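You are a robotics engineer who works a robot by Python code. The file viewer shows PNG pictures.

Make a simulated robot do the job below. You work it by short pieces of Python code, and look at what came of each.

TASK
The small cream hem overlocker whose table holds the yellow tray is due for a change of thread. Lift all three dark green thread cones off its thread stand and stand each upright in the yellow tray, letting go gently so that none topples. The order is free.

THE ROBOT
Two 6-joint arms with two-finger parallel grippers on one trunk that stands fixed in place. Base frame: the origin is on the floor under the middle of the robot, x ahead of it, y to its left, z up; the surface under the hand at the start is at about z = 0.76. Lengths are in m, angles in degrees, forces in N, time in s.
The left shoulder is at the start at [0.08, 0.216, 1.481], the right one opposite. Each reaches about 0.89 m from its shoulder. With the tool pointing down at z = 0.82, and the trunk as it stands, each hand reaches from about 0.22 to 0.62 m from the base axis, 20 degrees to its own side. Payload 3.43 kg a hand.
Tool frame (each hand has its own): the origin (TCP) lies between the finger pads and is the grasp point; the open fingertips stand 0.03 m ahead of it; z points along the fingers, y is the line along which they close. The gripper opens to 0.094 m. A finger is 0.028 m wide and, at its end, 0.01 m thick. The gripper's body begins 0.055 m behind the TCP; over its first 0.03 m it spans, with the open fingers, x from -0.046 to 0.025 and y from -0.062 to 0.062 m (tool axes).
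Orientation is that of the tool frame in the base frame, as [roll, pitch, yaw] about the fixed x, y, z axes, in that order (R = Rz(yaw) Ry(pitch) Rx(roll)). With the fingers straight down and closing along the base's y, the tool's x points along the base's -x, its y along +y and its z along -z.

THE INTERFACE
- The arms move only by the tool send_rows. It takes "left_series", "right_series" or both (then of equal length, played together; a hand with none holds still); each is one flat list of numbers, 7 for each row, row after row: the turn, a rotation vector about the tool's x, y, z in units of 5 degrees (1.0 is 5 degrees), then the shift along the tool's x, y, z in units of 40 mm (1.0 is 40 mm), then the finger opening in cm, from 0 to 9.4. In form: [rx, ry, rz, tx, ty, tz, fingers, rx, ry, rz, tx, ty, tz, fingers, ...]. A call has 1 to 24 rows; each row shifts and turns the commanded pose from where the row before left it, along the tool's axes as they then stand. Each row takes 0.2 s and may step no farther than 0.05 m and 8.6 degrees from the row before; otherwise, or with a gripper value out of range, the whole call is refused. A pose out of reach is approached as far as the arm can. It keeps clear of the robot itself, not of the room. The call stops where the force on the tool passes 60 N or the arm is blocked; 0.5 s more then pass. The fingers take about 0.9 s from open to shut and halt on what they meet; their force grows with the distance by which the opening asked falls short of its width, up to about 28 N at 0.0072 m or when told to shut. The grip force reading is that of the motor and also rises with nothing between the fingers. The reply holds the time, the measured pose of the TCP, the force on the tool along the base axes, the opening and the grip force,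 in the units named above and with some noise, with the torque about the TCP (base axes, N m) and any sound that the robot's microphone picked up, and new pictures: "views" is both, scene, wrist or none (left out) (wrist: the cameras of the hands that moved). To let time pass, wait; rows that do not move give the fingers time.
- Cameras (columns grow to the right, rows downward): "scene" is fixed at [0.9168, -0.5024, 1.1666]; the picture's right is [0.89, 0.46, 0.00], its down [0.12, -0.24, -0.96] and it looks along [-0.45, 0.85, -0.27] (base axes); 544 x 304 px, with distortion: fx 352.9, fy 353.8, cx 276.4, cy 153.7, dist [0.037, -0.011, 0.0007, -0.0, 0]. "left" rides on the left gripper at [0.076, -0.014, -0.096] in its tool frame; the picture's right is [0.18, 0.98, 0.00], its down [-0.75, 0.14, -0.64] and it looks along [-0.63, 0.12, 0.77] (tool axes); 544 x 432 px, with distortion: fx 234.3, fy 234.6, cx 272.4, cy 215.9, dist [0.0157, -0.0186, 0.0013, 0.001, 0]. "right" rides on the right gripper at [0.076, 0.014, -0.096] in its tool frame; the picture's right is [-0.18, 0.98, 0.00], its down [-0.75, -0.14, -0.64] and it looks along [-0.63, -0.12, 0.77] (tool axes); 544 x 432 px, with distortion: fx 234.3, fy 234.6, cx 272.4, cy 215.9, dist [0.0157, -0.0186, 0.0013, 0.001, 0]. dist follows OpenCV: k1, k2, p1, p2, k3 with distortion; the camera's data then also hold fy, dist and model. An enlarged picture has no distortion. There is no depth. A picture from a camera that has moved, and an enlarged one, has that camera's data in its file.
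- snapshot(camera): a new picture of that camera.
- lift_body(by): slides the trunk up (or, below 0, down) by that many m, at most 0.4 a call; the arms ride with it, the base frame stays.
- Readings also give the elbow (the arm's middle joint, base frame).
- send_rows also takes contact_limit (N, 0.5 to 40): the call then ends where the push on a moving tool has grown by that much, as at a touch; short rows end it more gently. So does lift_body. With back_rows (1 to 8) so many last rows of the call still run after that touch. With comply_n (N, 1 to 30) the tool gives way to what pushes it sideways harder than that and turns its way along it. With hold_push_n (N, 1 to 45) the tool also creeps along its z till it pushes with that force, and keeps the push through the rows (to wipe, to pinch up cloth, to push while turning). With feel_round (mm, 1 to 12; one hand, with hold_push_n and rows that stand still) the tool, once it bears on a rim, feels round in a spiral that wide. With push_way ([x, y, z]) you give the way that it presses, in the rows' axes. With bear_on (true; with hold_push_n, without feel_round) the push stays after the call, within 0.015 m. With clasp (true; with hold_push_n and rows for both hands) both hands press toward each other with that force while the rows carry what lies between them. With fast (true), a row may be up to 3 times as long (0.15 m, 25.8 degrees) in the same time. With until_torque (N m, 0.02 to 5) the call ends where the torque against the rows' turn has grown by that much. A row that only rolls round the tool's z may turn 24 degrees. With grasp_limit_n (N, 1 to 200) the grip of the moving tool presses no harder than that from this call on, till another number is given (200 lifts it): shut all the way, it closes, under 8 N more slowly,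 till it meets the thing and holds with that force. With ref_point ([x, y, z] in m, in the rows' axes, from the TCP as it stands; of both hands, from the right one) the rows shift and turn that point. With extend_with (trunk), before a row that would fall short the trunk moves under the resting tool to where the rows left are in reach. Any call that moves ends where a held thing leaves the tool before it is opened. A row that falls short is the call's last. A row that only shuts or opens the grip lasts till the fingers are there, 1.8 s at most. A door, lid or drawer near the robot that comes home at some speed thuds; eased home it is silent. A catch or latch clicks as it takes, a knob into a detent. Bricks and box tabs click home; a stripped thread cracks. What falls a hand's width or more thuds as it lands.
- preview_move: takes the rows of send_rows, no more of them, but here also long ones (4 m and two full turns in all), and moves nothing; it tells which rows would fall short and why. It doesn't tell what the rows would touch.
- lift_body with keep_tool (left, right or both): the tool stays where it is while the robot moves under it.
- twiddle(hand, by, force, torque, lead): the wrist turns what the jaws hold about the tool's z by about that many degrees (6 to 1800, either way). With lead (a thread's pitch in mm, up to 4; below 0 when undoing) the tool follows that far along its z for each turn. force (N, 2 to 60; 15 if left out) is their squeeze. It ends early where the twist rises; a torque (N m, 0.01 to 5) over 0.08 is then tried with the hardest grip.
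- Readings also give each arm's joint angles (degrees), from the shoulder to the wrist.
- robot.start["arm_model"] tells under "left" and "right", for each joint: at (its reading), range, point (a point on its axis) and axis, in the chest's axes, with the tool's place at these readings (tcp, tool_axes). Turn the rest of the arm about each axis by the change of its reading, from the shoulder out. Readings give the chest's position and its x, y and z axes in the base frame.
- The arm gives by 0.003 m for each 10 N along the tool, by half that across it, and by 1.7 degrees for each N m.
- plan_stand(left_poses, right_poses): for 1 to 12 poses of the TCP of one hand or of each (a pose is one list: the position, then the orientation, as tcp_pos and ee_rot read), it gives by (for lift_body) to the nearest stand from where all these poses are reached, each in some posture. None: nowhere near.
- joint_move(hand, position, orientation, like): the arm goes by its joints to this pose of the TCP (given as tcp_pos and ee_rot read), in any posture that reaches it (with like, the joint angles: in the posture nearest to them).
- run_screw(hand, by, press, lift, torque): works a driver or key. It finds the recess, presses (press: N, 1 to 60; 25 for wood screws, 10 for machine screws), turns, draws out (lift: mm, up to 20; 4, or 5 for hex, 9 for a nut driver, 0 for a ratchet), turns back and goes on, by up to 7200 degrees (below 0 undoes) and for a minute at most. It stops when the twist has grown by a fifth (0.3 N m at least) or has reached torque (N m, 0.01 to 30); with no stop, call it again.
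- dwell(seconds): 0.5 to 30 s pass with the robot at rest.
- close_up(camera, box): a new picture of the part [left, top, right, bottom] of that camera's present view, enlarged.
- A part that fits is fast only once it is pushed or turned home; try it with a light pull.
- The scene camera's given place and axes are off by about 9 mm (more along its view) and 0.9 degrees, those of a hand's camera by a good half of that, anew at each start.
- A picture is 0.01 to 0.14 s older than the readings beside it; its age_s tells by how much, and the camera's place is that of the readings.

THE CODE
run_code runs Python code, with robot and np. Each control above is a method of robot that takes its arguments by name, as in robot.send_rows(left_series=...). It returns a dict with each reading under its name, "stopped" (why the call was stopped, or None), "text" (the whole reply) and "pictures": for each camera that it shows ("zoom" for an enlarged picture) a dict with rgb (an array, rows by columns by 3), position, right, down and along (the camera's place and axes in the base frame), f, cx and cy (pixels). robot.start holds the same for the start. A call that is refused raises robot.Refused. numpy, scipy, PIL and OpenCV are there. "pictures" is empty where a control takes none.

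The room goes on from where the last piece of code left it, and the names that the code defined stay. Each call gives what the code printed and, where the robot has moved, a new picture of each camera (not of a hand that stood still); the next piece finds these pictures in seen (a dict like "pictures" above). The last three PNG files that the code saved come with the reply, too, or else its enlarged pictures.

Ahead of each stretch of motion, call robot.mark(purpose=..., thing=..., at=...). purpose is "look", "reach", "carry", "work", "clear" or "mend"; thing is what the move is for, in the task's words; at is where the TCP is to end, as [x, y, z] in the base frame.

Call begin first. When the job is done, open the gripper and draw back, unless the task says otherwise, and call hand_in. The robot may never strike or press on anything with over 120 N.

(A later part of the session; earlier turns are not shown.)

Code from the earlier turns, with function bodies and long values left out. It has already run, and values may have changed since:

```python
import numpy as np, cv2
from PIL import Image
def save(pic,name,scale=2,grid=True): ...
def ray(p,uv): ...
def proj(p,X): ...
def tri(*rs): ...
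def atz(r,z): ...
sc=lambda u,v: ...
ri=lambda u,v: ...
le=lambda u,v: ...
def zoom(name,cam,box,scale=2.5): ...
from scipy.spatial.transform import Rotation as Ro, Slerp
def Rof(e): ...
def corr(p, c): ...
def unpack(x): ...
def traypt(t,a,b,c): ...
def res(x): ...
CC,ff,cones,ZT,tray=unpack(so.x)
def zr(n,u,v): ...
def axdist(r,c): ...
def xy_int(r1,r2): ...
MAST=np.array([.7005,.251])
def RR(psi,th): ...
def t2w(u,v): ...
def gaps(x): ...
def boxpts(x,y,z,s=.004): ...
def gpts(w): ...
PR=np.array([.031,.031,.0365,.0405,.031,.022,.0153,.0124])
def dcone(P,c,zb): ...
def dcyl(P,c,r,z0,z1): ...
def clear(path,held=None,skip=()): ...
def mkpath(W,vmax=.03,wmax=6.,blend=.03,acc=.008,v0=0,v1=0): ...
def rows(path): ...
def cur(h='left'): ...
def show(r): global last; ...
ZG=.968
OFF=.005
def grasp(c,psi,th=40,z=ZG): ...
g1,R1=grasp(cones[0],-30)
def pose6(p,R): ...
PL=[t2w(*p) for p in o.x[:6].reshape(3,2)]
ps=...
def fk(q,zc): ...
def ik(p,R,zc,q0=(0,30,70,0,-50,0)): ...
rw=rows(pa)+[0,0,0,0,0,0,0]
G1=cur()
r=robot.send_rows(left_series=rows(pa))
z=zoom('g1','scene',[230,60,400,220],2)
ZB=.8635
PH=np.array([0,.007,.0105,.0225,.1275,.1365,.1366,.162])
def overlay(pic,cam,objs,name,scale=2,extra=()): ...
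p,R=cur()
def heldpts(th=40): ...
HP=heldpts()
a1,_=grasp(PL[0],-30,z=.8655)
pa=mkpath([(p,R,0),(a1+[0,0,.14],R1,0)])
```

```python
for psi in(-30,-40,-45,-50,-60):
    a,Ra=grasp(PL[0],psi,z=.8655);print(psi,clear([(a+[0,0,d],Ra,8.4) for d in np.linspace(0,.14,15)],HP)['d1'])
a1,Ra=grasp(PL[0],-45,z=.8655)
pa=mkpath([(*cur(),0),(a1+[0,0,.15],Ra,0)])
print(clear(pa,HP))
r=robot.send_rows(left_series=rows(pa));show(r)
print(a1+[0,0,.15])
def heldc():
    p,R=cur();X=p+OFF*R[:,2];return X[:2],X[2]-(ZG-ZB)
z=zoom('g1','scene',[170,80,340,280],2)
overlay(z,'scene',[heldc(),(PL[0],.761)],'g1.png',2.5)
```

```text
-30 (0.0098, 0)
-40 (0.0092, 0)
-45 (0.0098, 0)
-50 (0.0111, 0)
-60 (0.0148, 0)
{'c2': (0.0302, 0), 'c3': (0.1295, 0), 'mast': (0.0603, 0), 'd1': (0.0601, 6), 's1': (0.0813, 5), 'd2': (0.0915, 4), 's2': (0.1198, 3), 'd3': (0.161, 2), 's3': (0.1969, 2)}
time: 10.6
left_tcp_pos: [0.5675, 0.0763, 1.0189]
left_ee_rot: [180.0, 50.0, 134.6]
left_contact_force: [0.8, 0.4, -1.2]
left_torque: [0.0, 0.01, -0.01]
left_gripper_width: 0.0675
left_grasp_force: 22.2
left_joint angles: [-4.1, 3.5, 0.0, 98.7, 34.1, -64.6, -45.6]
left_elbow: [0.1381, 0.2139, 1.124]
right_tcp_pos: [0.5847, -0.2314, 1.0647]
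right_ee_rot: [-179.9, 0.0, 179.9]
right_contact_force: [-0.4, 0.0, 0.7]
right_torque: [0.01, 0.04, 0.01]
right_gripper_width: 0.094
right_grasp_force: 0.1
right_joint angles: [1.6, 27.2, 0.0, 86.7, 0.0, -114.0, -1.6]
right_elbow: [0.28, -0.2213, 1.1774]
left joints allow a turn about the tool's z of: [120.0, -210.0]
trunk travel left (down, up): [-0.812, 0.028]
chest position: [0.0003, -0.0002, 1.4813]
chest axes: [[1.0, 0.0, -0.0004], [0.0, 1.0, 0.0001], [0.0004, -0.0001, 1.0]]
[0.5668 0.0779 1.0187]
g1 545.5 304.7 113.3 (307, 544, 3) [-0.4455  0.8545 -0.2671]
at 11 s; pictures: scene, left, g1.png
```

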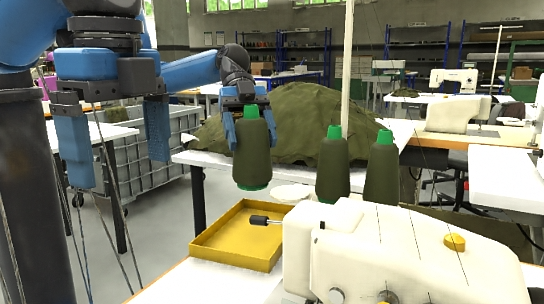

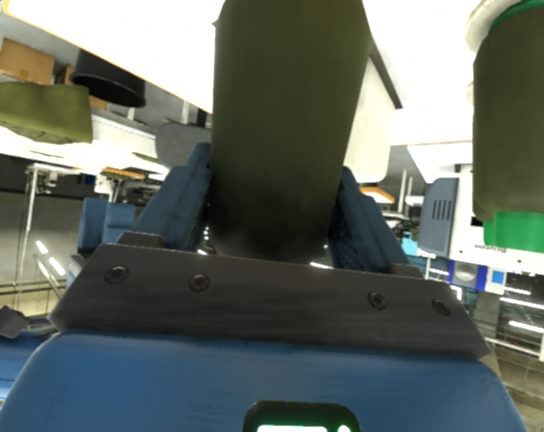

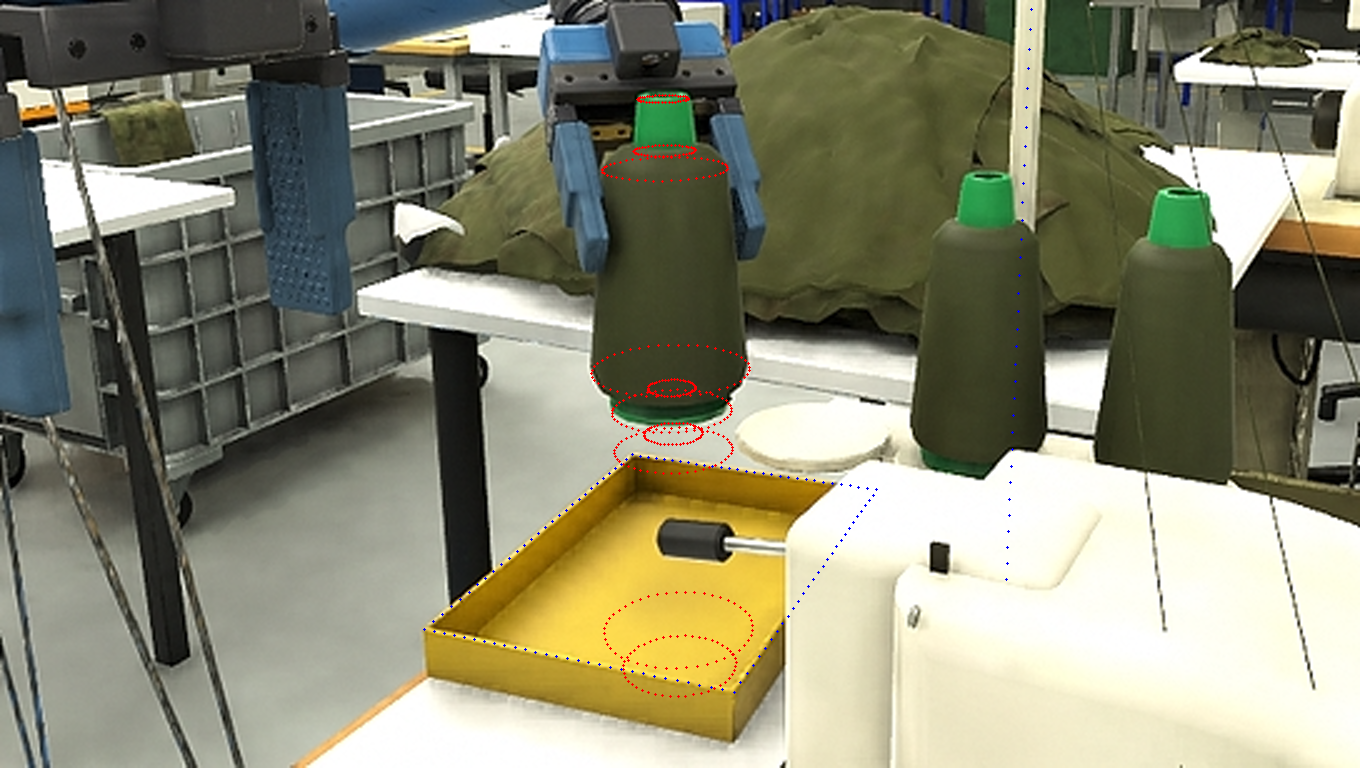

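```python
r=robot.lift_body(by=-.115);last=r
print(r['stopped'],r['left_tcp_pos'],r['left_contact_force'],r['chest position'])
p,R=cur()
if r['stopped'] is None:
    tgt=a1+[0,0,-.008]
    pa=mkpath([(p,R,0),(a1+[0,0,.008],Ra,0,.005),(tgt,Ra,0,.002)],blend=.003)
    print(len(pa))
    r=robot.send_rows(left_series=rows(pa),contact_limit=3);show(r)
    z=zoom('g1','scene',[170,130,340,280],2)
    overlay(z,'scene',[(PL[0],.761)],'g1.png',2.5)
```

```text
None [0.5671, 0.0766, 0.9058] [-0.2, -0.3, -1.5] [0.0005, 0.0003, 1.3667]
16
time: 15.6
left_tcp_pos: [0.5674, 0.0774, 0.8676]
left_ee_rot: [180.0, 50.1, 135.2]
left_contact_force: [0.7, -0.5, -2.0]
left_torque: [0.02, 0.06, -0.03]
left_gripper_width: 0.0675
left_grasp_force: 21.9
left_joint angles: [-4.0, 3.1, 0.0, 92.5, 35.8, -59.1, -49.3]
left_elbow: [0.1352, 0.2073, 1.0048]
right_tcp_pos: [0.5841, -0.2295, 0.9503]
right_ee_rot: [-179.9, -0.1, 179.9]
right_contact_force: [0.0, 0.7, 1.1]
right_torque: [0.0, 0.02, -0.02]
right_gripper_width: 0.094
right_grasp_force: 0.1
right_joint angles: [1.7, 27.3, 0.0, 86.7, 0.0, -114.0, -1.7]
right_elbow: [0.277, -0.2179, 1.0604]
left joints allow a turn about the tool's z of: [120.0, -220.0]
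trunk travel left (down, up): [-0.698, 0.142]
chest position: [0.001, 0.0004, 1.3666]
chest axes: [[1.0, 0.0, -0.0006], [0.0, 1.0, -0.0001], [0.0006, 0.0001, 1.0]]
stopped in row 13 (left hand): the force on the tool changed by as much as was asked; the commanded pose now lies on the row's line, as far along as the tool got
g1 727.7 315.7 48.6 (307, 544, 3) [-0.4455  0.8545 -0.2671]
at 16 s; pictures: scene, right, left, g1.png
```

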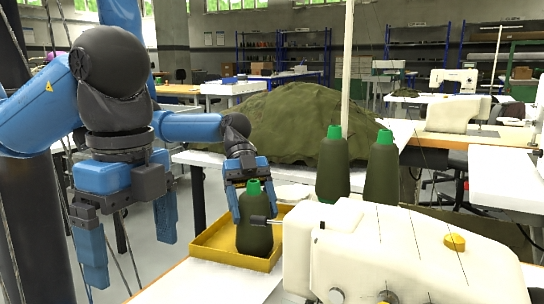

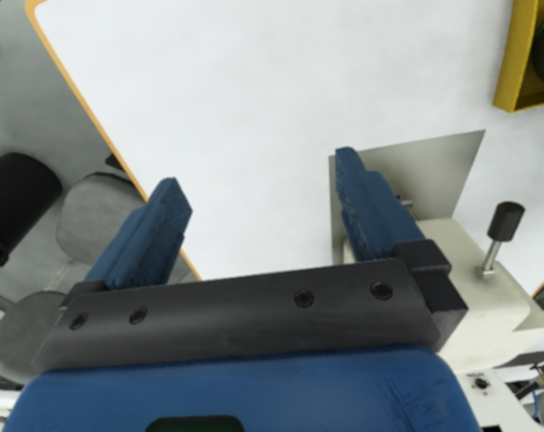

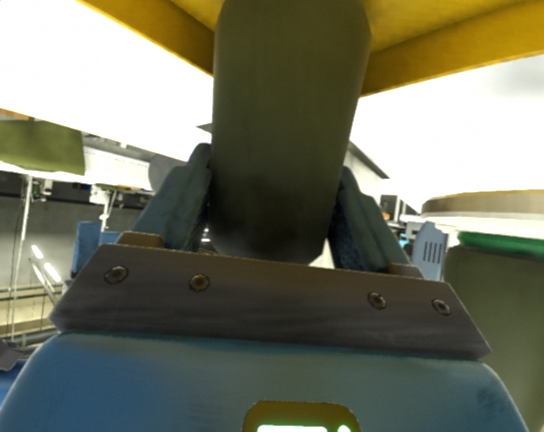

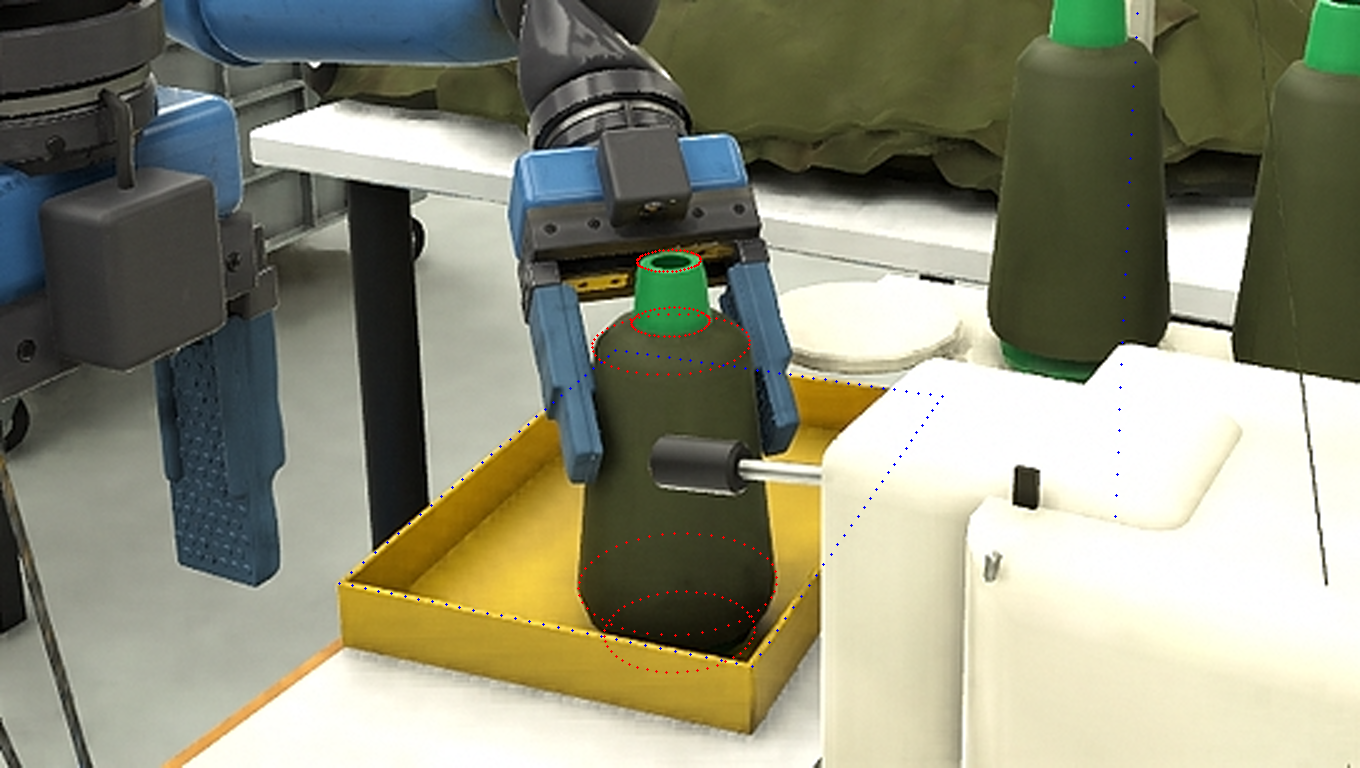

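```python
def nudge(dz,w=0,still=2):
    p,R=cur()
    return rows([(p,R,w),(p+[0,0,dz],R,w)])+[0,0,0,0,0,0,w]*still
r=robot.send_rows(left_series=nudge(-.0015,still=3));last=r
print(r['stopped'],r['left_tcp_pos'],r['left_contact_force'],r['left_torque']);print([l for l in r['text'].split('\n') if 'mean' in l])
```

```text
None [0.567, 0.0774, 0.8674] [-0.4, -0.9, 1.7] [0.02, -0.05, 0.03]
['left_mean force: [-0.2, 0.03, 2.02]', 'right_mean force: [0.38, -0.1, -0.32]']
at 16 s; pictures: scene
```

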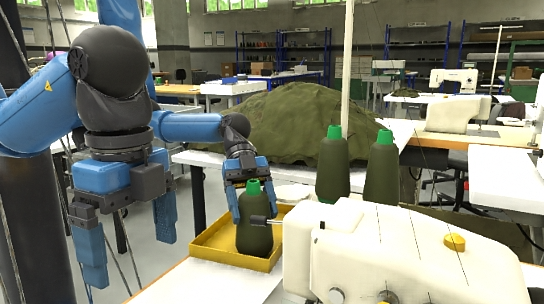

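```python
ZP=.8645  # grasp height over the tray floor
world={'A':(PL[0],.761),'c2':(cones[1],ZB),'c3':(cones[2],ZB)}
for th in(40,50):
  for psi in(45,55,60,65):
    g,Rg=grasp(cones[1],psi,th);c=clear([(g-d*Rg[:,2],Rg,8.6) for d in np.linspace(0,.1,11)]);print('pick2',th,psi,c['mast'],c['c3'],c['c2'],c['A'],ik(g,Rg,1.3666)[0].round(0))
  for psi in(-45,-35,-25,-10,0):
    g,Rg=grasp(PL[1],psi,th,ZP);c=clear([(g+[0,0,d],Rg,8.2) for d in np.linspace(0,.1,11)]);print('B',th,psi,c['A'],c['d1'],ik(g,Rg,1.3666)[0].round(0))
  world['B']=(PL[1],.761)
  for psi in(-85,-75,-65,-55,-20,-10,0,10,20,30):
    g,Rg=grasp(PL[2],psi,th,ZP);c=clear([(g+[0,0,d],Rg,8.0) for d in np.linspace(0,.1,11)]);print('C',th,psi,c['B'],c['d1'],ik(g,Rg,1.3666)[0].round(0),ik(g+[0,0,.15],Rg,1.3666)[0].round(0))
  del world['B']
```

```text
pick2 40 45 (0.0104, 0) (0.0126, 0) (0.0081, 0) (0.0312, 1) [-16.  29.  74. -43. -77.  61.]
pick2 40 55 (0.0182, 0) (0.0074, 0) (0.0081, 0) (0.0357, 1) [-17.  34.  66. -47. -83.  71.]
pick2 40 60 (0.0225, 0) (0.0063, 0) (0.0081, 0) (0.0427, 0) [-17.  37.  61. -49. -85.  76.]
pick2 40 65 (0.0269, 0) (0.0062, 0) (0.0081, 0) (0.0517, 0) [-18.  40.  55. -49. -88.  81.]
B 40 -45 (0.0324, 0) (0.0229, 0) [  5.  -9. 105.  40. -65. -57.]
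B 40 -35 (0.0409, 0) (0.0201, 0) [  0. -12. 108.  32. -56. -44.]
B 40 -25 (0.036, 0) (0.0206, 0) [ -5. -14. 110.  21. -49. -27.]
B 40 -10 (0.0238, 0) (0.0271, 0) [-14. -15. 110.  -4. -45.   5.]
B 40 0 (0.0161, 0) (0.0344, 0) [-20. -14. 110. -20. -49.  26.]
C 40 -85 (0.0307, 0) (-0.0038, 0) [  21.   14.   78.   49. -104.  -99.] [  21.   16.  100.   57. -115.  -78.]
C 40 -75 (0.023, 0) (-0.0038, 0) [ 22.   9.  84.  50. -98. -92.] [  22.   14.  106.   56. -114.  -70.]
C 40 -65 (0.0152, 0) (-0.0014, 0) [ 22.   5.  90.  50. -91. -85.] [  22.   10.  112.   53. -108.  -64.]
C 40 -55 (0.0076, 0) (0.0052, 0) [ 22.   0.  95.  49. -84. -77.] [  22.    6.  117.   50. -101.  -57.]
C 40 -20 (0.0055, 0) (0.033, 0) [ 12. -12. 108.  30. -54. -40.] [ 12.  -6. 130.  24. -80. -26.]
C 40 -10 (0.0049, 0) (0.0281, 0) [  6. -14. 109.  17. -48. -22.] [  6.  -8. 132.  13. -75. -14.]
C 40 0 (0.0029, 0) (0.0201, 0) [  0. -14. 110.   0. -45.  -1.] [  0.  -9. 133.   0. -74.  -0.]
C 40 10 (0.0002, 0) (0.0127, 0) [ -6. -14. 109. -16. -48.  21.] [ -6.  -8. 132. -12. -75.  13.]
C 40 20 (-0.0055, 0) (0.0045, 0) [-11. -12. 108. -29. -54.  39.] [-11.  -6. 130. -24. -79.  26.]
C 40 30 (-0.0144, 0) (-0.0018, 0) [-15.  -9. 105. -38. -62.  53.] [-15.  -4. 128. -33. -85.  36.]
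pick2 50 45 (0.0117, 0) (0.0134, 0) (0.0077, 0) (0.0468, 0) [-13.  32.  73. -33. -83.  56.]
pick2 50 55 (0.0196, 0) (0.0079, 0) (0.0077, 0) (0.0498, 0) [-15.  36.  67. -37. -87.  66.]
pick2 50 60 (0.0238, 0) (0.0066, 0) (0.0077, 0) (0.0549, 0) [-15.  38.  63. -38. -89.  71.]
pick2 50 65 (0.0281, 0) (0.0063, 0) (0.0077, 0) (0.0619, 0) [-15.  41.  58. -39. -91.  77.]
B 50 -45 (0.0332, 0) (0.023, 0) [  1.  -6. 107.  29. -73. -48.]
B 50 -35 (0.0416, 0) (0.0206, 0) [ -2.  -9. 109.  22. -67. -35.]
B 50 -25 (0.0368, 0) (0.0215, 0) [ -6. -10. 111.  13. -63. -21.]
B 50 -10 (0.0248, 0) (0.0284, 1) [-13. -11. 111.  -3. -61.   4.]
B 50 0 (0.017, 0) (0.0358, 1) [-18. -10. 111. -13. -63.  20.]
C 50 -85 (0.0315, 0) (-0.0038, 0) [  18.   13.   84.   40. -104.  -95.] [  17.   16.  104.   47. -115.  -78.]
C 50 -75 (0.024, 0) (-0.0039, 0) [ 19.   9.  90.  40. -99. -87.] [  18.   14.  109.   46. -115.  -69.]
C 50 -65 (0.0162, 0) (-0.0002, 0) [ 19.   5.  94.  40. -93. -79.] [  19.   12.  114.   44. -113.  -61.]
C 50 -55 (0.0085, 0) (0.0065, 0) [ 18.   2.  99.  38. -87. -70.] [  18.    9.  118.   40. -108.  -53.]
C 50 -20 (0.0048, 0) (0.0342, 0) [  9.  -8. 109.  20. -66. -32.] [  9.  -1. 130.  18. -93. -22.]
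C 50 -10 (0.0049, 0) (0.0294, 0) [  5. -10. 110.  11. -62. -17.] [  5.  -2. 131.  10. -90. -12.]
C 50 0 (0.0029, 0) (0.0215, 0) [  0. -10. 111.   0. -61.  -0.] [  0.  -2. 132.   0. -89.  -0.]
C 50 10 (0.0008, 0) (0.0141, 0) [ -4. -10. 110. -10. -62.  16.] [ -4.  -2. 131.  -9. -90.  11.]
C 50 20 (-0.0035, 0) (0.0058, 0) [ -8.  -8. 109. -20. -66.  31.] [ -8.  -1. 130. -18. -93.  22.]
C 50 30 (-0.006, 0) (-0.0006, 0) [-12.  -6. 107. -27. -71.  44.] [-12.   1. 127. -26. -96.  32.]
at 16 s; pictures: none, as the robot has not moved
```

```python
PL[1]=t2w(-.0365,-.0165);PL[2]=t2w(-.032,.0755)
def brief(r):
    global last
    last=r;print(r['stopped'],r['left_tcp_pos'],r['left_ee_rot'],'F',r['left_contact_force'],r.get('left_mean force'),'w',r['left_gripper_width'],r['left_grasp_force'],r['left_joint angles'],r['chest position'],[l for l in r['text'].split('\n') if 'sound' in l or 'heard' in l or 'short' in l])
g2,R2=grasp(cones[1],49)
p,R=cur()
up=p-.04*R[:,2]+[0,0,.085]
pa=mkpath([(p,R,8.2),(up,R,8.2)])
pb=mkpath([(up,R,8.2),(g2-.115*R2[:,2],R2,8.6),(g2-.06*R2[:,2],R2,8.6)],wmax=7.5)
ca,cb=clear(pa),clear(pb);print(len(pa),ca);print(len(pb),cb)
print(robot.preview_move(left_series=rows(pa[::len(pa)-1])+rows(pb))['text'])
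if min(v[0] for v in list(ca.values())+list(cb.values()))>.004:
    robot.mark(purpose='clear',thing='first thread cone, standing in the yellow tray',at=[float(a) for a in up])
    brief(robot.send_rows(left_series=[0,0,0,0,0,0,8.2]+rows(pa)))
    robot.mark(purpose='reach',thing='middle dark green thread cone',at=[float(a) for a in g2])
    pb=mkpath([(*cur(),8.2),(g2-.115*R2[:,2],R2,8.6),(g2-.06*R2[:,2],R2,8.6)],wmax=7.5)
    pb=[(a,b,8.6) for a,b,_ in pb]
    brief(robot.send_rows(left_series=rows(pb)))
    print(pb[-1][0])
    overlay(robot.snapshot(camera='left')['pictures']['left'],'left',world.values(),'ol.png')
    z=robot.close_up(camera='scene',box=[180,90,420,280])['pictures']['zoom'];overlay(z,'scene',world.values(),'g1.png',2.5)
```

```text
9 {'A': (0.0059, 0), 'c2': (0.0746, 1), 'c3': (0.1599, 2), 'mast': (0.1473, 0), 'd1': (0.0102, 0), 's1': (0.0412, 0), 'd2': (0.0697, 0), 's2': (0.1108, 0), 'd3': (0.1528, 0), 's3': (0.1938, 0)}
19 {'A': (0.037, 3), 'c2': (0.0181, 18), 'c3': (0.0566, 18), 'mast': (0.0594, 18), 'd1': (0.0867, 0), 's1': (0.1052, 0), 'd2': (0.1155, 2), 's2': (0.1302, 18), 'd3': (0.1305, 18), 's3': (0.1555, 18)}
every row is in reach
None [0.5426, 0.1001, 0.976] [179.6, 49.6, 135.0] F [-0.4, -0.2, 0.1] None w 0.0818 0.0 [-1.1, 2.1, 0.0, 113.8, 32.5, -77.7, -39.7] [0.0004, 0.0003, 1.3667] []
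None [0.6717, 0.1469, 1.0097] [-179.6, 49.8, -130.9] F [0.1, 0.4, -0.7] None w 0.0855 0.1 [-20.9, 29.2, 0.0, 81.0, -45.7, -88.4, 61.9] [0.0005, 0.0003, 1.3667] []
[0.6677 0.1478 1.0098]
at 23 s; pictures: scene, left, ol.png, g1.png
```

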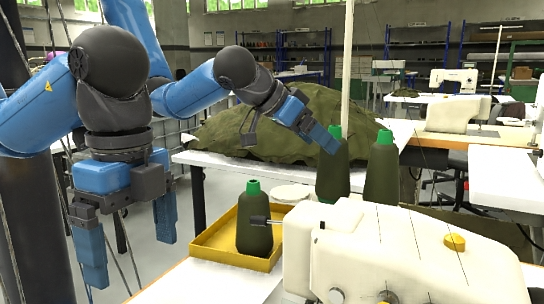

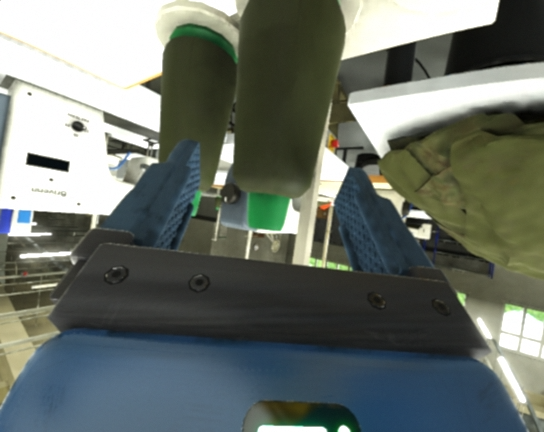

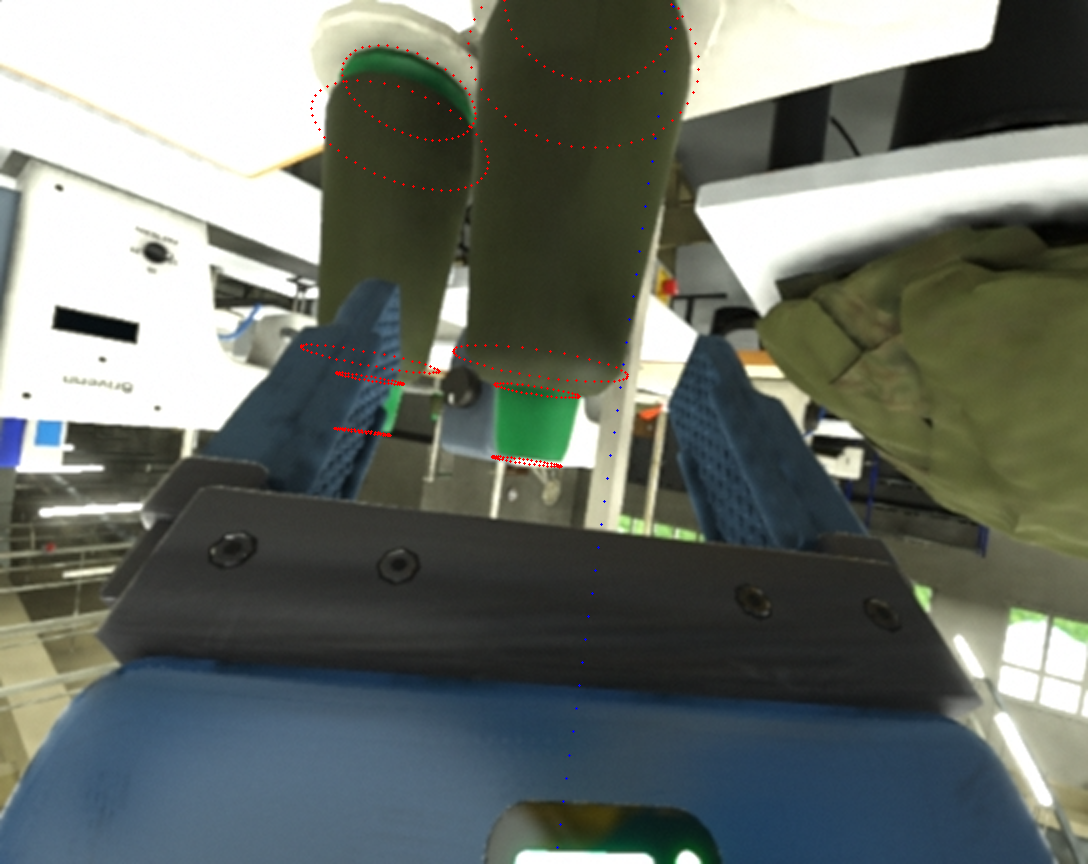

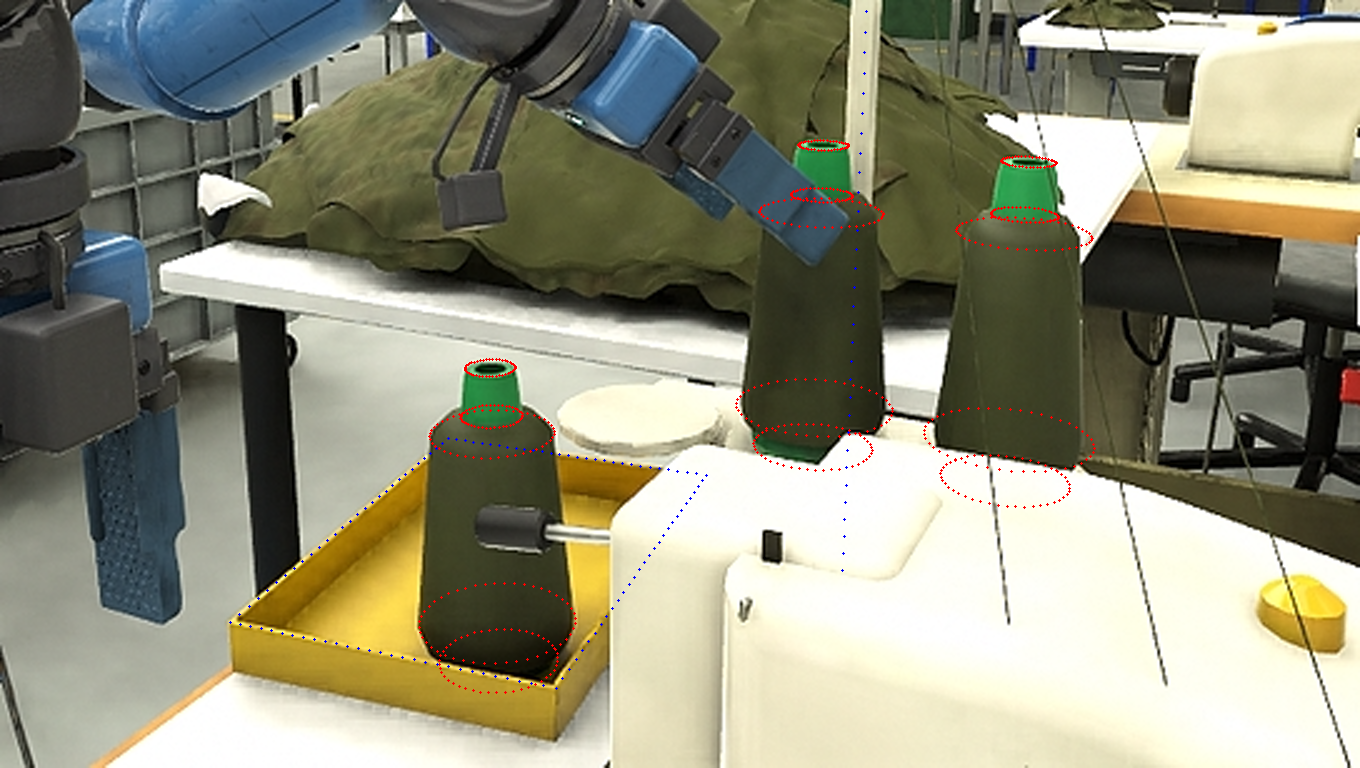

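```python
p,R=cur()
pa=mkpath([(p-[.0005,0,0],R,8.6),(g2-.035*R2[:,2],R2,8.6,.015),(g2,R2,8.6,.015)],blend=.015)
print(clear(pa))
brief(robot.send_rows(left_series=rows(pa)+[0,0,0,0,0,0,0]))
print(g2)
z=robot.close_up(camera='scene',box=[250,80,420,220])['pictures']['zoom'];overlay(z,'scene',world.values(),'g1.png',2.5)
```

```text
{'A': (0.0313, 5), 'c2': (0.0081, 5), 'c3': (0.0101, 6), 'mast': (0.0134, 6), 'd1': (0.0849, 6), 's1': (0.1099, 6), 'd2': (0.0782, 6), 's2': (0.0902, 6), 'd3': (0.0794, 6), 's3': (0.0981, 6)}
None [0.6967, 0.1824, 0.9724] [-179.9, 49.9, -131.0] F [-0.2, -0.2, 0.6] None w 0.0611 20.1 [-16.3, 30.6, 0.0, 71.8, -44.9, -79.9, 64.3] [0.0005, 0.0002, 1.3667] []
[0.6979 0.1825 0.9712]
at 26 s; pictures: scene, left, g1.png
```

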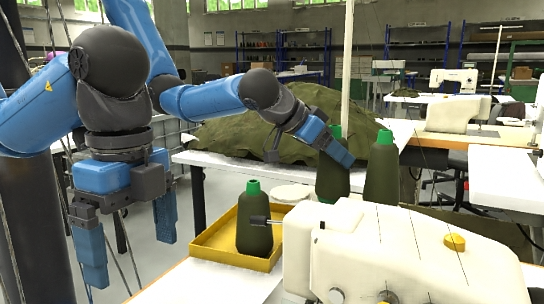

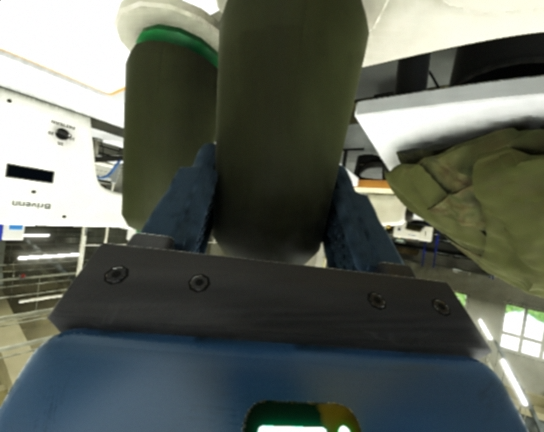

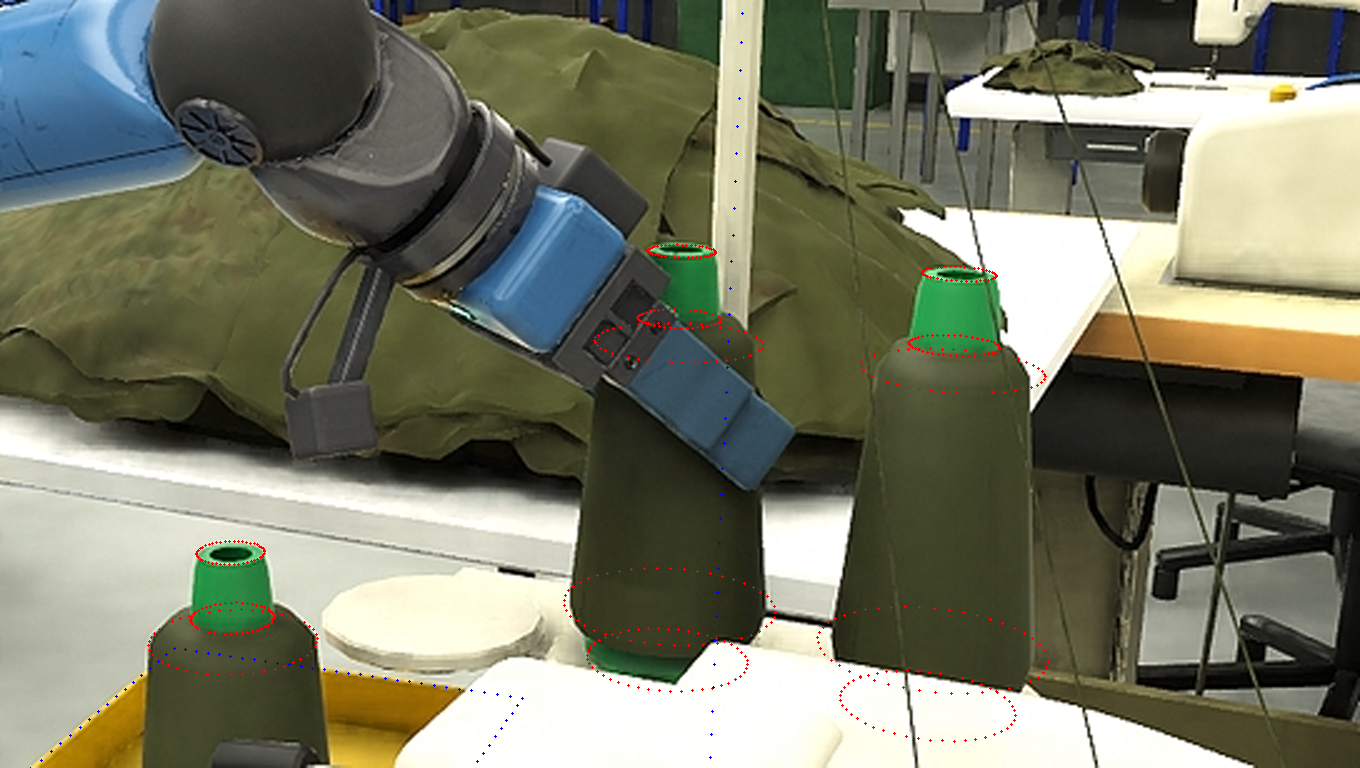

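```python
def mid(pl,Rl,k=.5):
    p,R=cur();return (1-k)*pl+k*p,Slerp([0,1],Ro.from_matrix([Rl,R]))(k).as_matrix()
p,R=mid(g2,R2)
b2,Rb=grasp(PL[1],-10,z=ZP+.001)
pa=mkpath([(p,R,0),(p+[0,0,.04],R,0,.014),(*grasp([.56,.175],8,z=1.012),0),(b2+[0,0,.125],Rb,0),(b2+[0,0,.032],Rb,0,.02)],blend=.03)
print(len(pa)-1,clear(pa[3:],HP,skip=('c2',)))
pv=robot.preview_move(left_series=rows(pa))['text'];print(pv)
if pv.startswith('every'):
    robot.mark(purpose='carry',thing='middle thread cone to the yellow tray',at=[float(a) for a in b2])
    brief(robot.send_rows(left_series=rows(pa)));print(pa[-1][0])
    z=robot.close_up(camera='scene',box=[170,130,340,280])['pictures']['zoom'];overlay(z,'scene',[heldc()],'g1.png',2.5)
    overlay(robot.snapshot(camera='left')['pictures']['left'],'left',[heldc(),world['A']],'ol.png')
```

```text
20 {'A': (0.0145, 17), 'c3': (0.0204, 0), 'mast': (0.0144, 0), 'd1': (0.0359, 10), 's1': (0.046, 4), 'd2': (0.0319, 0), 's2': (0.0426, 0), 'd3': (0.0402, 0), 's3': (0.0742, 0)}
every row is in reach
None [0.4869, 0.1241, 0.9018] [179.5, 50.1, 169.8] F [-0.2, -0.5, -1.0] None w 0.0611 19.5 [-14.7, -15.1, 0.0, 116.5, -5.0, -51.5, 6.0] [0.0006, 0.0004, 1.3667] []
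[0.4873 0.125  0.9007]
at 30 s; pictures: scene, left, g1.png, ol.png
```

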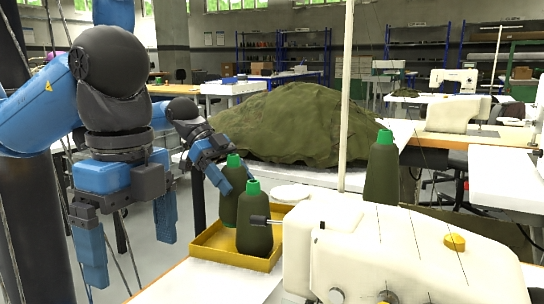

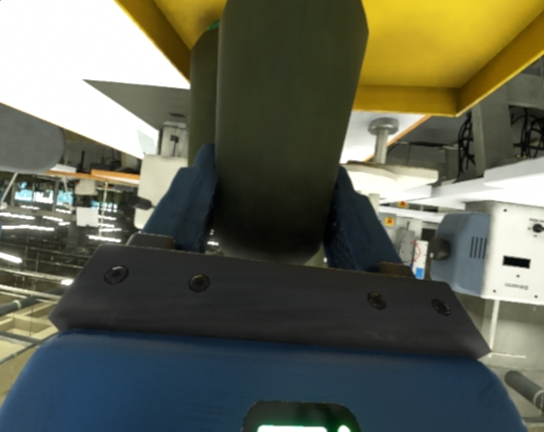

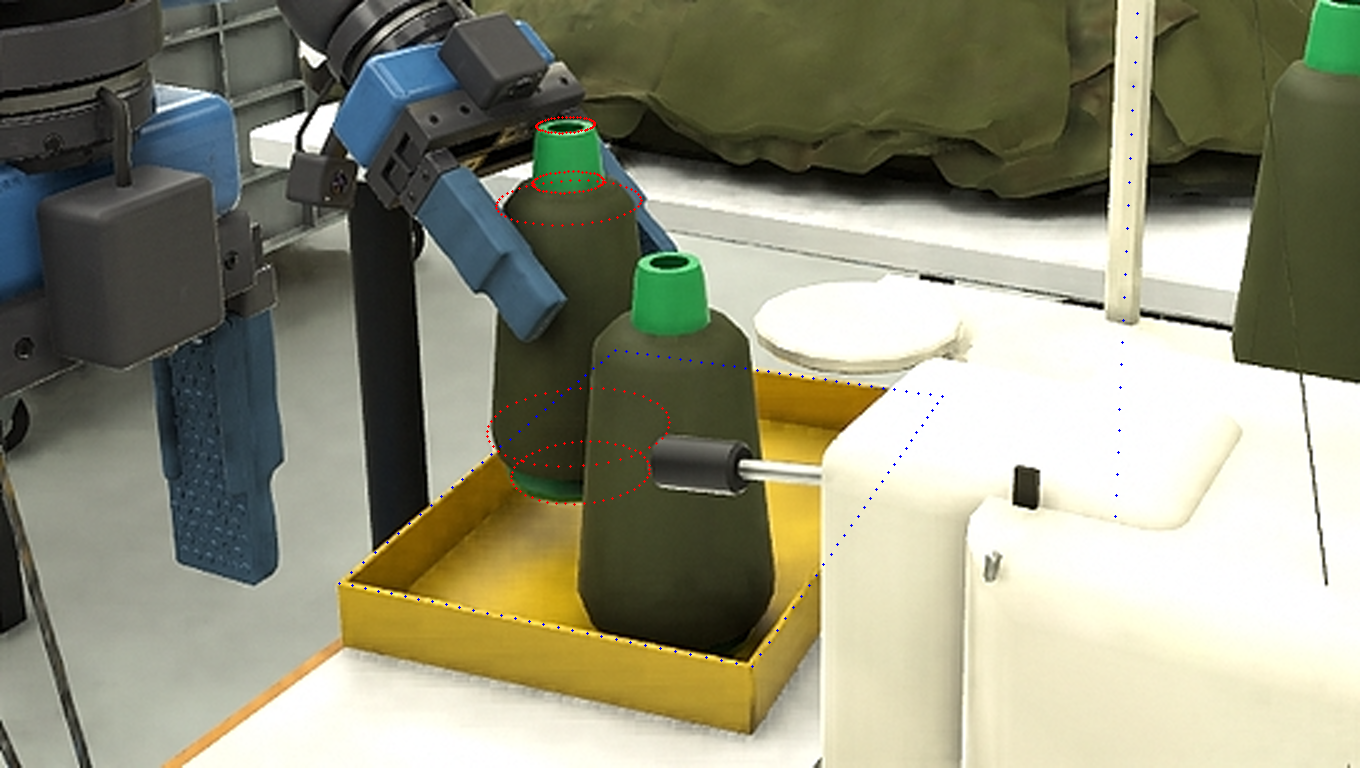

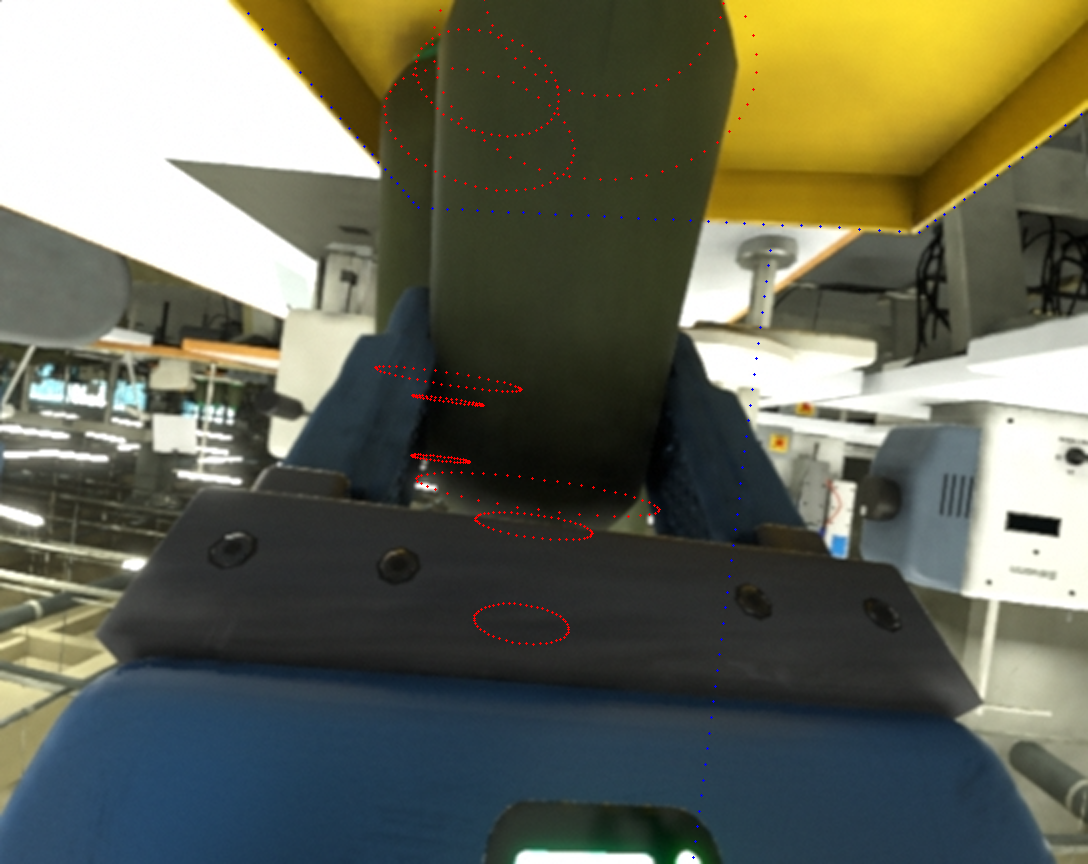

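```python
p,R=mid(pa[-1][0],Rb)
tg=b2.copy();tg[2]=.8665
pd=mkpath([(p,R,0),(tg+[0,0,.006],Rb,0,.005),(tg,Rb,0,.002)],blend=.003)
brief(robot.send_rows(left_series=rows(pd)+[0,0,0,0,0,0,0]*2,contact_limit=7))
```

```text
None [0.4857, 0.1257, 0.8693] [179.5, 50.1, 169.8] F [-0.8, 0.6, 4.0] [-0.61, 0.38, 3.63] w 0.061 20.0 [-14.3, -15.2, 0.0, 110.9, -5.1, -45.8, 6.2] [0.0, 0.0002, 1.3667] []
at 33 s; pictures: scene, left
```

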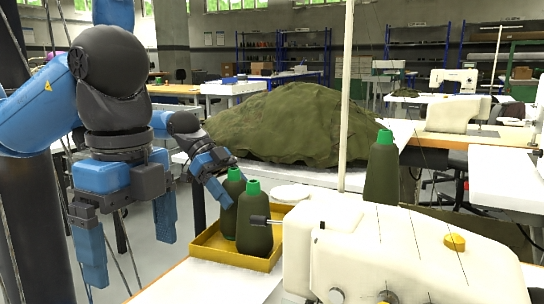

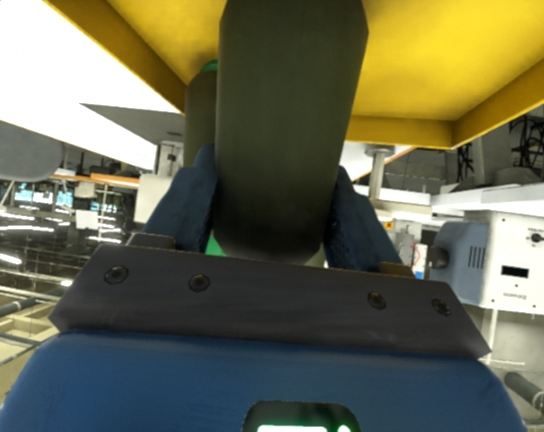

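```python
world={'A':(PL[0],.761),'B':(heldc()[0],.761),'c3':(cones[2],ZB)}
g3,R3=grasp(cones[2],20)
p,R=cur();p=p+[.0005,0,-.0015]
up=p-.015*R[:,2]+[0,0,.105]
pa=mkpath([(p,R,8.4),(up,R,8.4)])
W=[(g3-.115*R3[:,2],R3,8.4),(g3-.06*R3[:,2],R3,8.4)]
pb=mkpath([(up,R,8.4)]+W)
ca,cb=clear(pa),clear(pb);print(len(pa),ca);print(len(pb),cb)
pv=robot.preview_move(left_series=rows(pa[::len(pa)-1])+rows(pb+[(g3,R3,8.4)]))['text'];print(pv)
if min(v[0] for v in list(ca.values())+list(cb.values()))>.004 and pv.startswith('every'):
    robot.mark(purpose='clear',thing='second thread cone, standing in the yellow tray',at=[float(a) for a in up])
    brief(robot.send_rows(left_series=[0,0,0,0,0,0,8.4]+rows(pa)))
    robot.mark(purpose='reach',thing='far dark green thread cone',at=[float(a) for a in g3])
    pb=mkpath([(*mid(up,R,.3),8.4)]+W)
    brief(robot.send_rows(left_series=rows(pb)))
    print(pb[-1][0])
    overlay(robot.snapshot(camera='left')['pictures']['left'],'left',world.values(),'ol.png')
    z=robot.close_up(camera='scene',box=[180,90,420,280])['pictures']['zoom'];overlay(z,'scene',world.values(),'g1.png',2.5)
```

```text
9 {'A': (0.0253, 0), 'B': (0.0069, 0), 'c3': (0.2348, 1), 'mast': (0.1832, 0), 'd1': (0.0284, 0), 's1': (0.0694, 0), 'd2': (0.1283, 0), 's2': (0.1693, 0), 'd3': (0.2279, 0), 's3': (0.2689, 0)}
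15 {'A': (0.0465, 4), 'B': (0.0415, 0), 'c3': (0.0172, 14), 'mast': (0.0248, 13), 'd1': (0.102, 3), 's1': (0.1165, 4), 'd2': (0.1175, 14), 's2': (0.1313, 14), 'd3': (0.1171, 14), 's3': (0.1299, 14)}
every row is in reach
None [0.476, 0.1291, 0.9817] [-179.9, 49.6, 170.2] F [0.3, 0.6, 1.2] None w 0.084 0.0 [-14.1, -13.9, 0.0, 130.5, -3.5, -67.0, 4.1] [0.0005, 0.0003, 1.3667] []
None [0.7551, 0.1679, 1.0078] [-179.5, 49.7, -159.9] F [-0.9, -1.0, -0.7] None w 0.084 0.1 [-10.7, 32.0, 0.0, 76.1, -25.0, -64.8, 32.3] [0.0005, 0.0004, 1.3667] []
[0.7533 0.1693 1.0098]
at 40 s; pictures: scene, left, ol.png, g1.png
```

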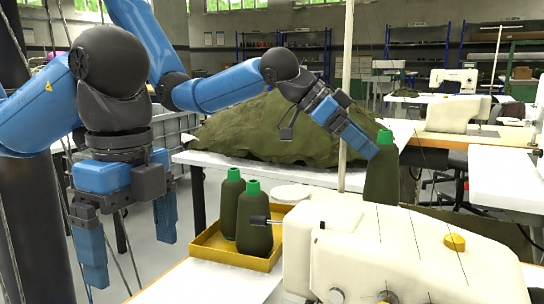

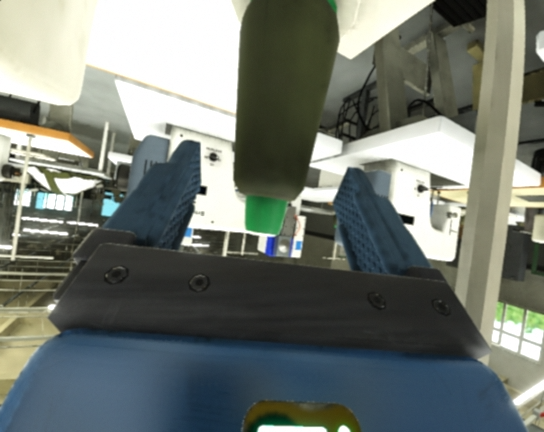

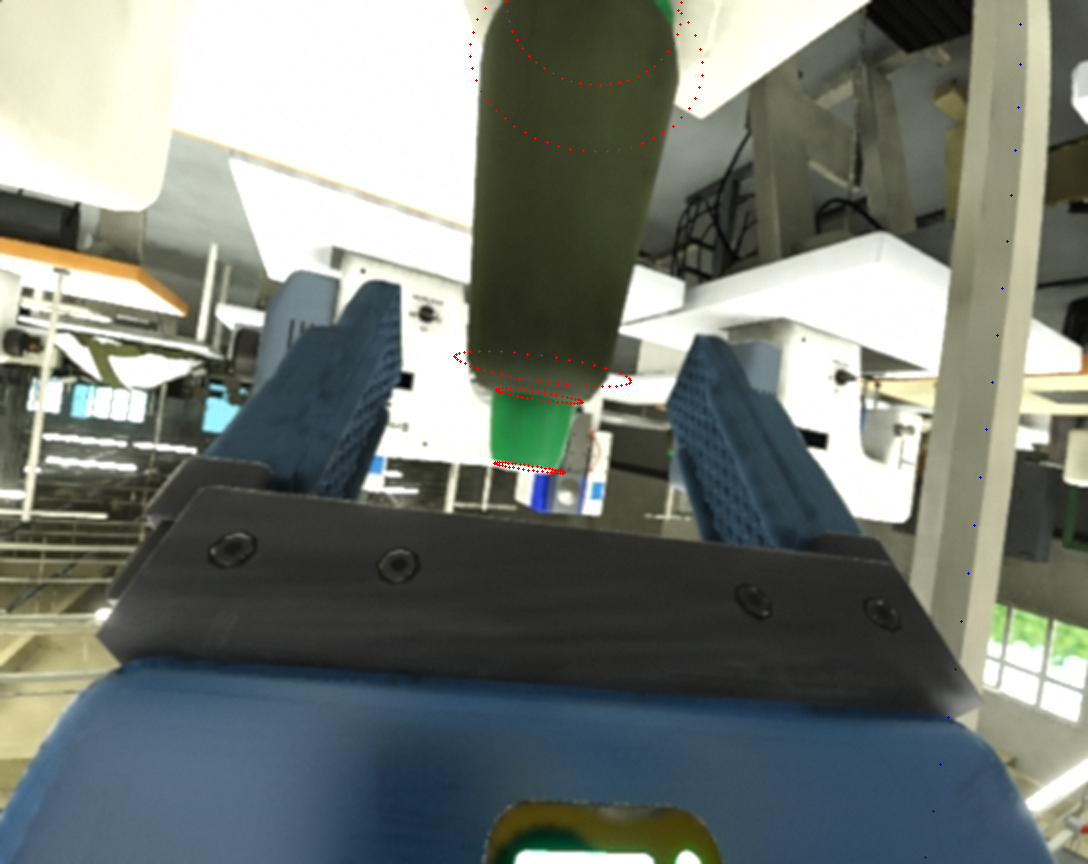

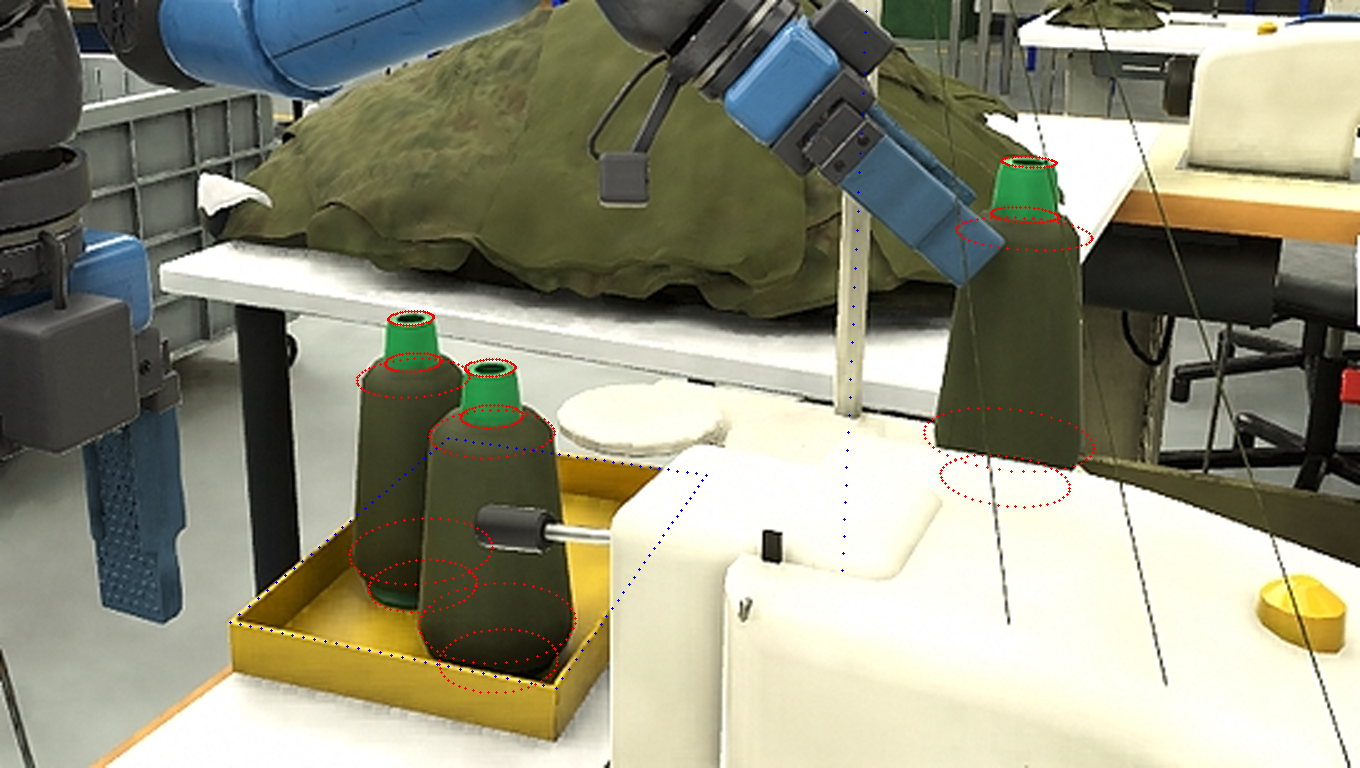

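```python
g3=grasp(cones[2],20)[0]-.0012*R3[:,1]
p,R=mid(pb[-1][0],R3,.6)
pa=mkpath([(p,R,8.4),(g3,R3,8.0,.015)],blend=.015)
print(clear(pa))
brief(robot.send_rows(left_series=rows(pa)+[0,0,0,0,0,0,0]))
print(g3)
z=robot.close_up(camera='scene',box=[280,80,450,220])['pictures']['zoom'];overlay(z,'scene',world.values(),'g1.png',2.5)
PL[2]=t2w(-.025,.079);print(PL[2])
for psi in(-70,-60,-40,-20,-10,0,10):
    g,Rg=grasp(PL[2],psi,40,ZP);c=clear([(g+[0,0,d],Rg,7.0) for d in np.linspace(0,.1,11)]);print('C',psi,c['B'],c['d1'])
```

```text
{'A': (0.0851, 0), 'B': (0.1264, 0), 'c3': (0.0039, 6), 'mast': (0.0257, 1), 'd1': (0.0835, 6), 's1': (0.1094, 6), 'd2': (0.076, 6), 's2': (0.0861, 6), 'd3': (0.0782, 6), 's3': (0.0885, 6)}
None [0.7972, 0.1845, 0.9709] [-179.7, 50.0, -159.9] F [-0.2, 0.4, 0.2] None w 0.0571 20.5 [-8.4, 38.7, 0.0, 57.5, -26.9, -52.8, 36.2] [0.0004, 0.0002, 1.3667] []
[0.7969 0.1839 0.9712]
[0.4916 0.2205]
C -70 (0.027, 0) (0.0142, 0)
C -60 (0.0199, 0) (0.0172, 0)
C -40 (0.0095, 0) (0.03, 0)
C -20 (0.0117, 0) (0.0436, 0)
C -10 (0.0127, 0) (0.0404, 0)
C 0 (0.012, 0) (0.0337, 0)
C 10 (0.0101, 0) (0.0265, 0)
at 43 s; pictures: scene, left, g1.png
```

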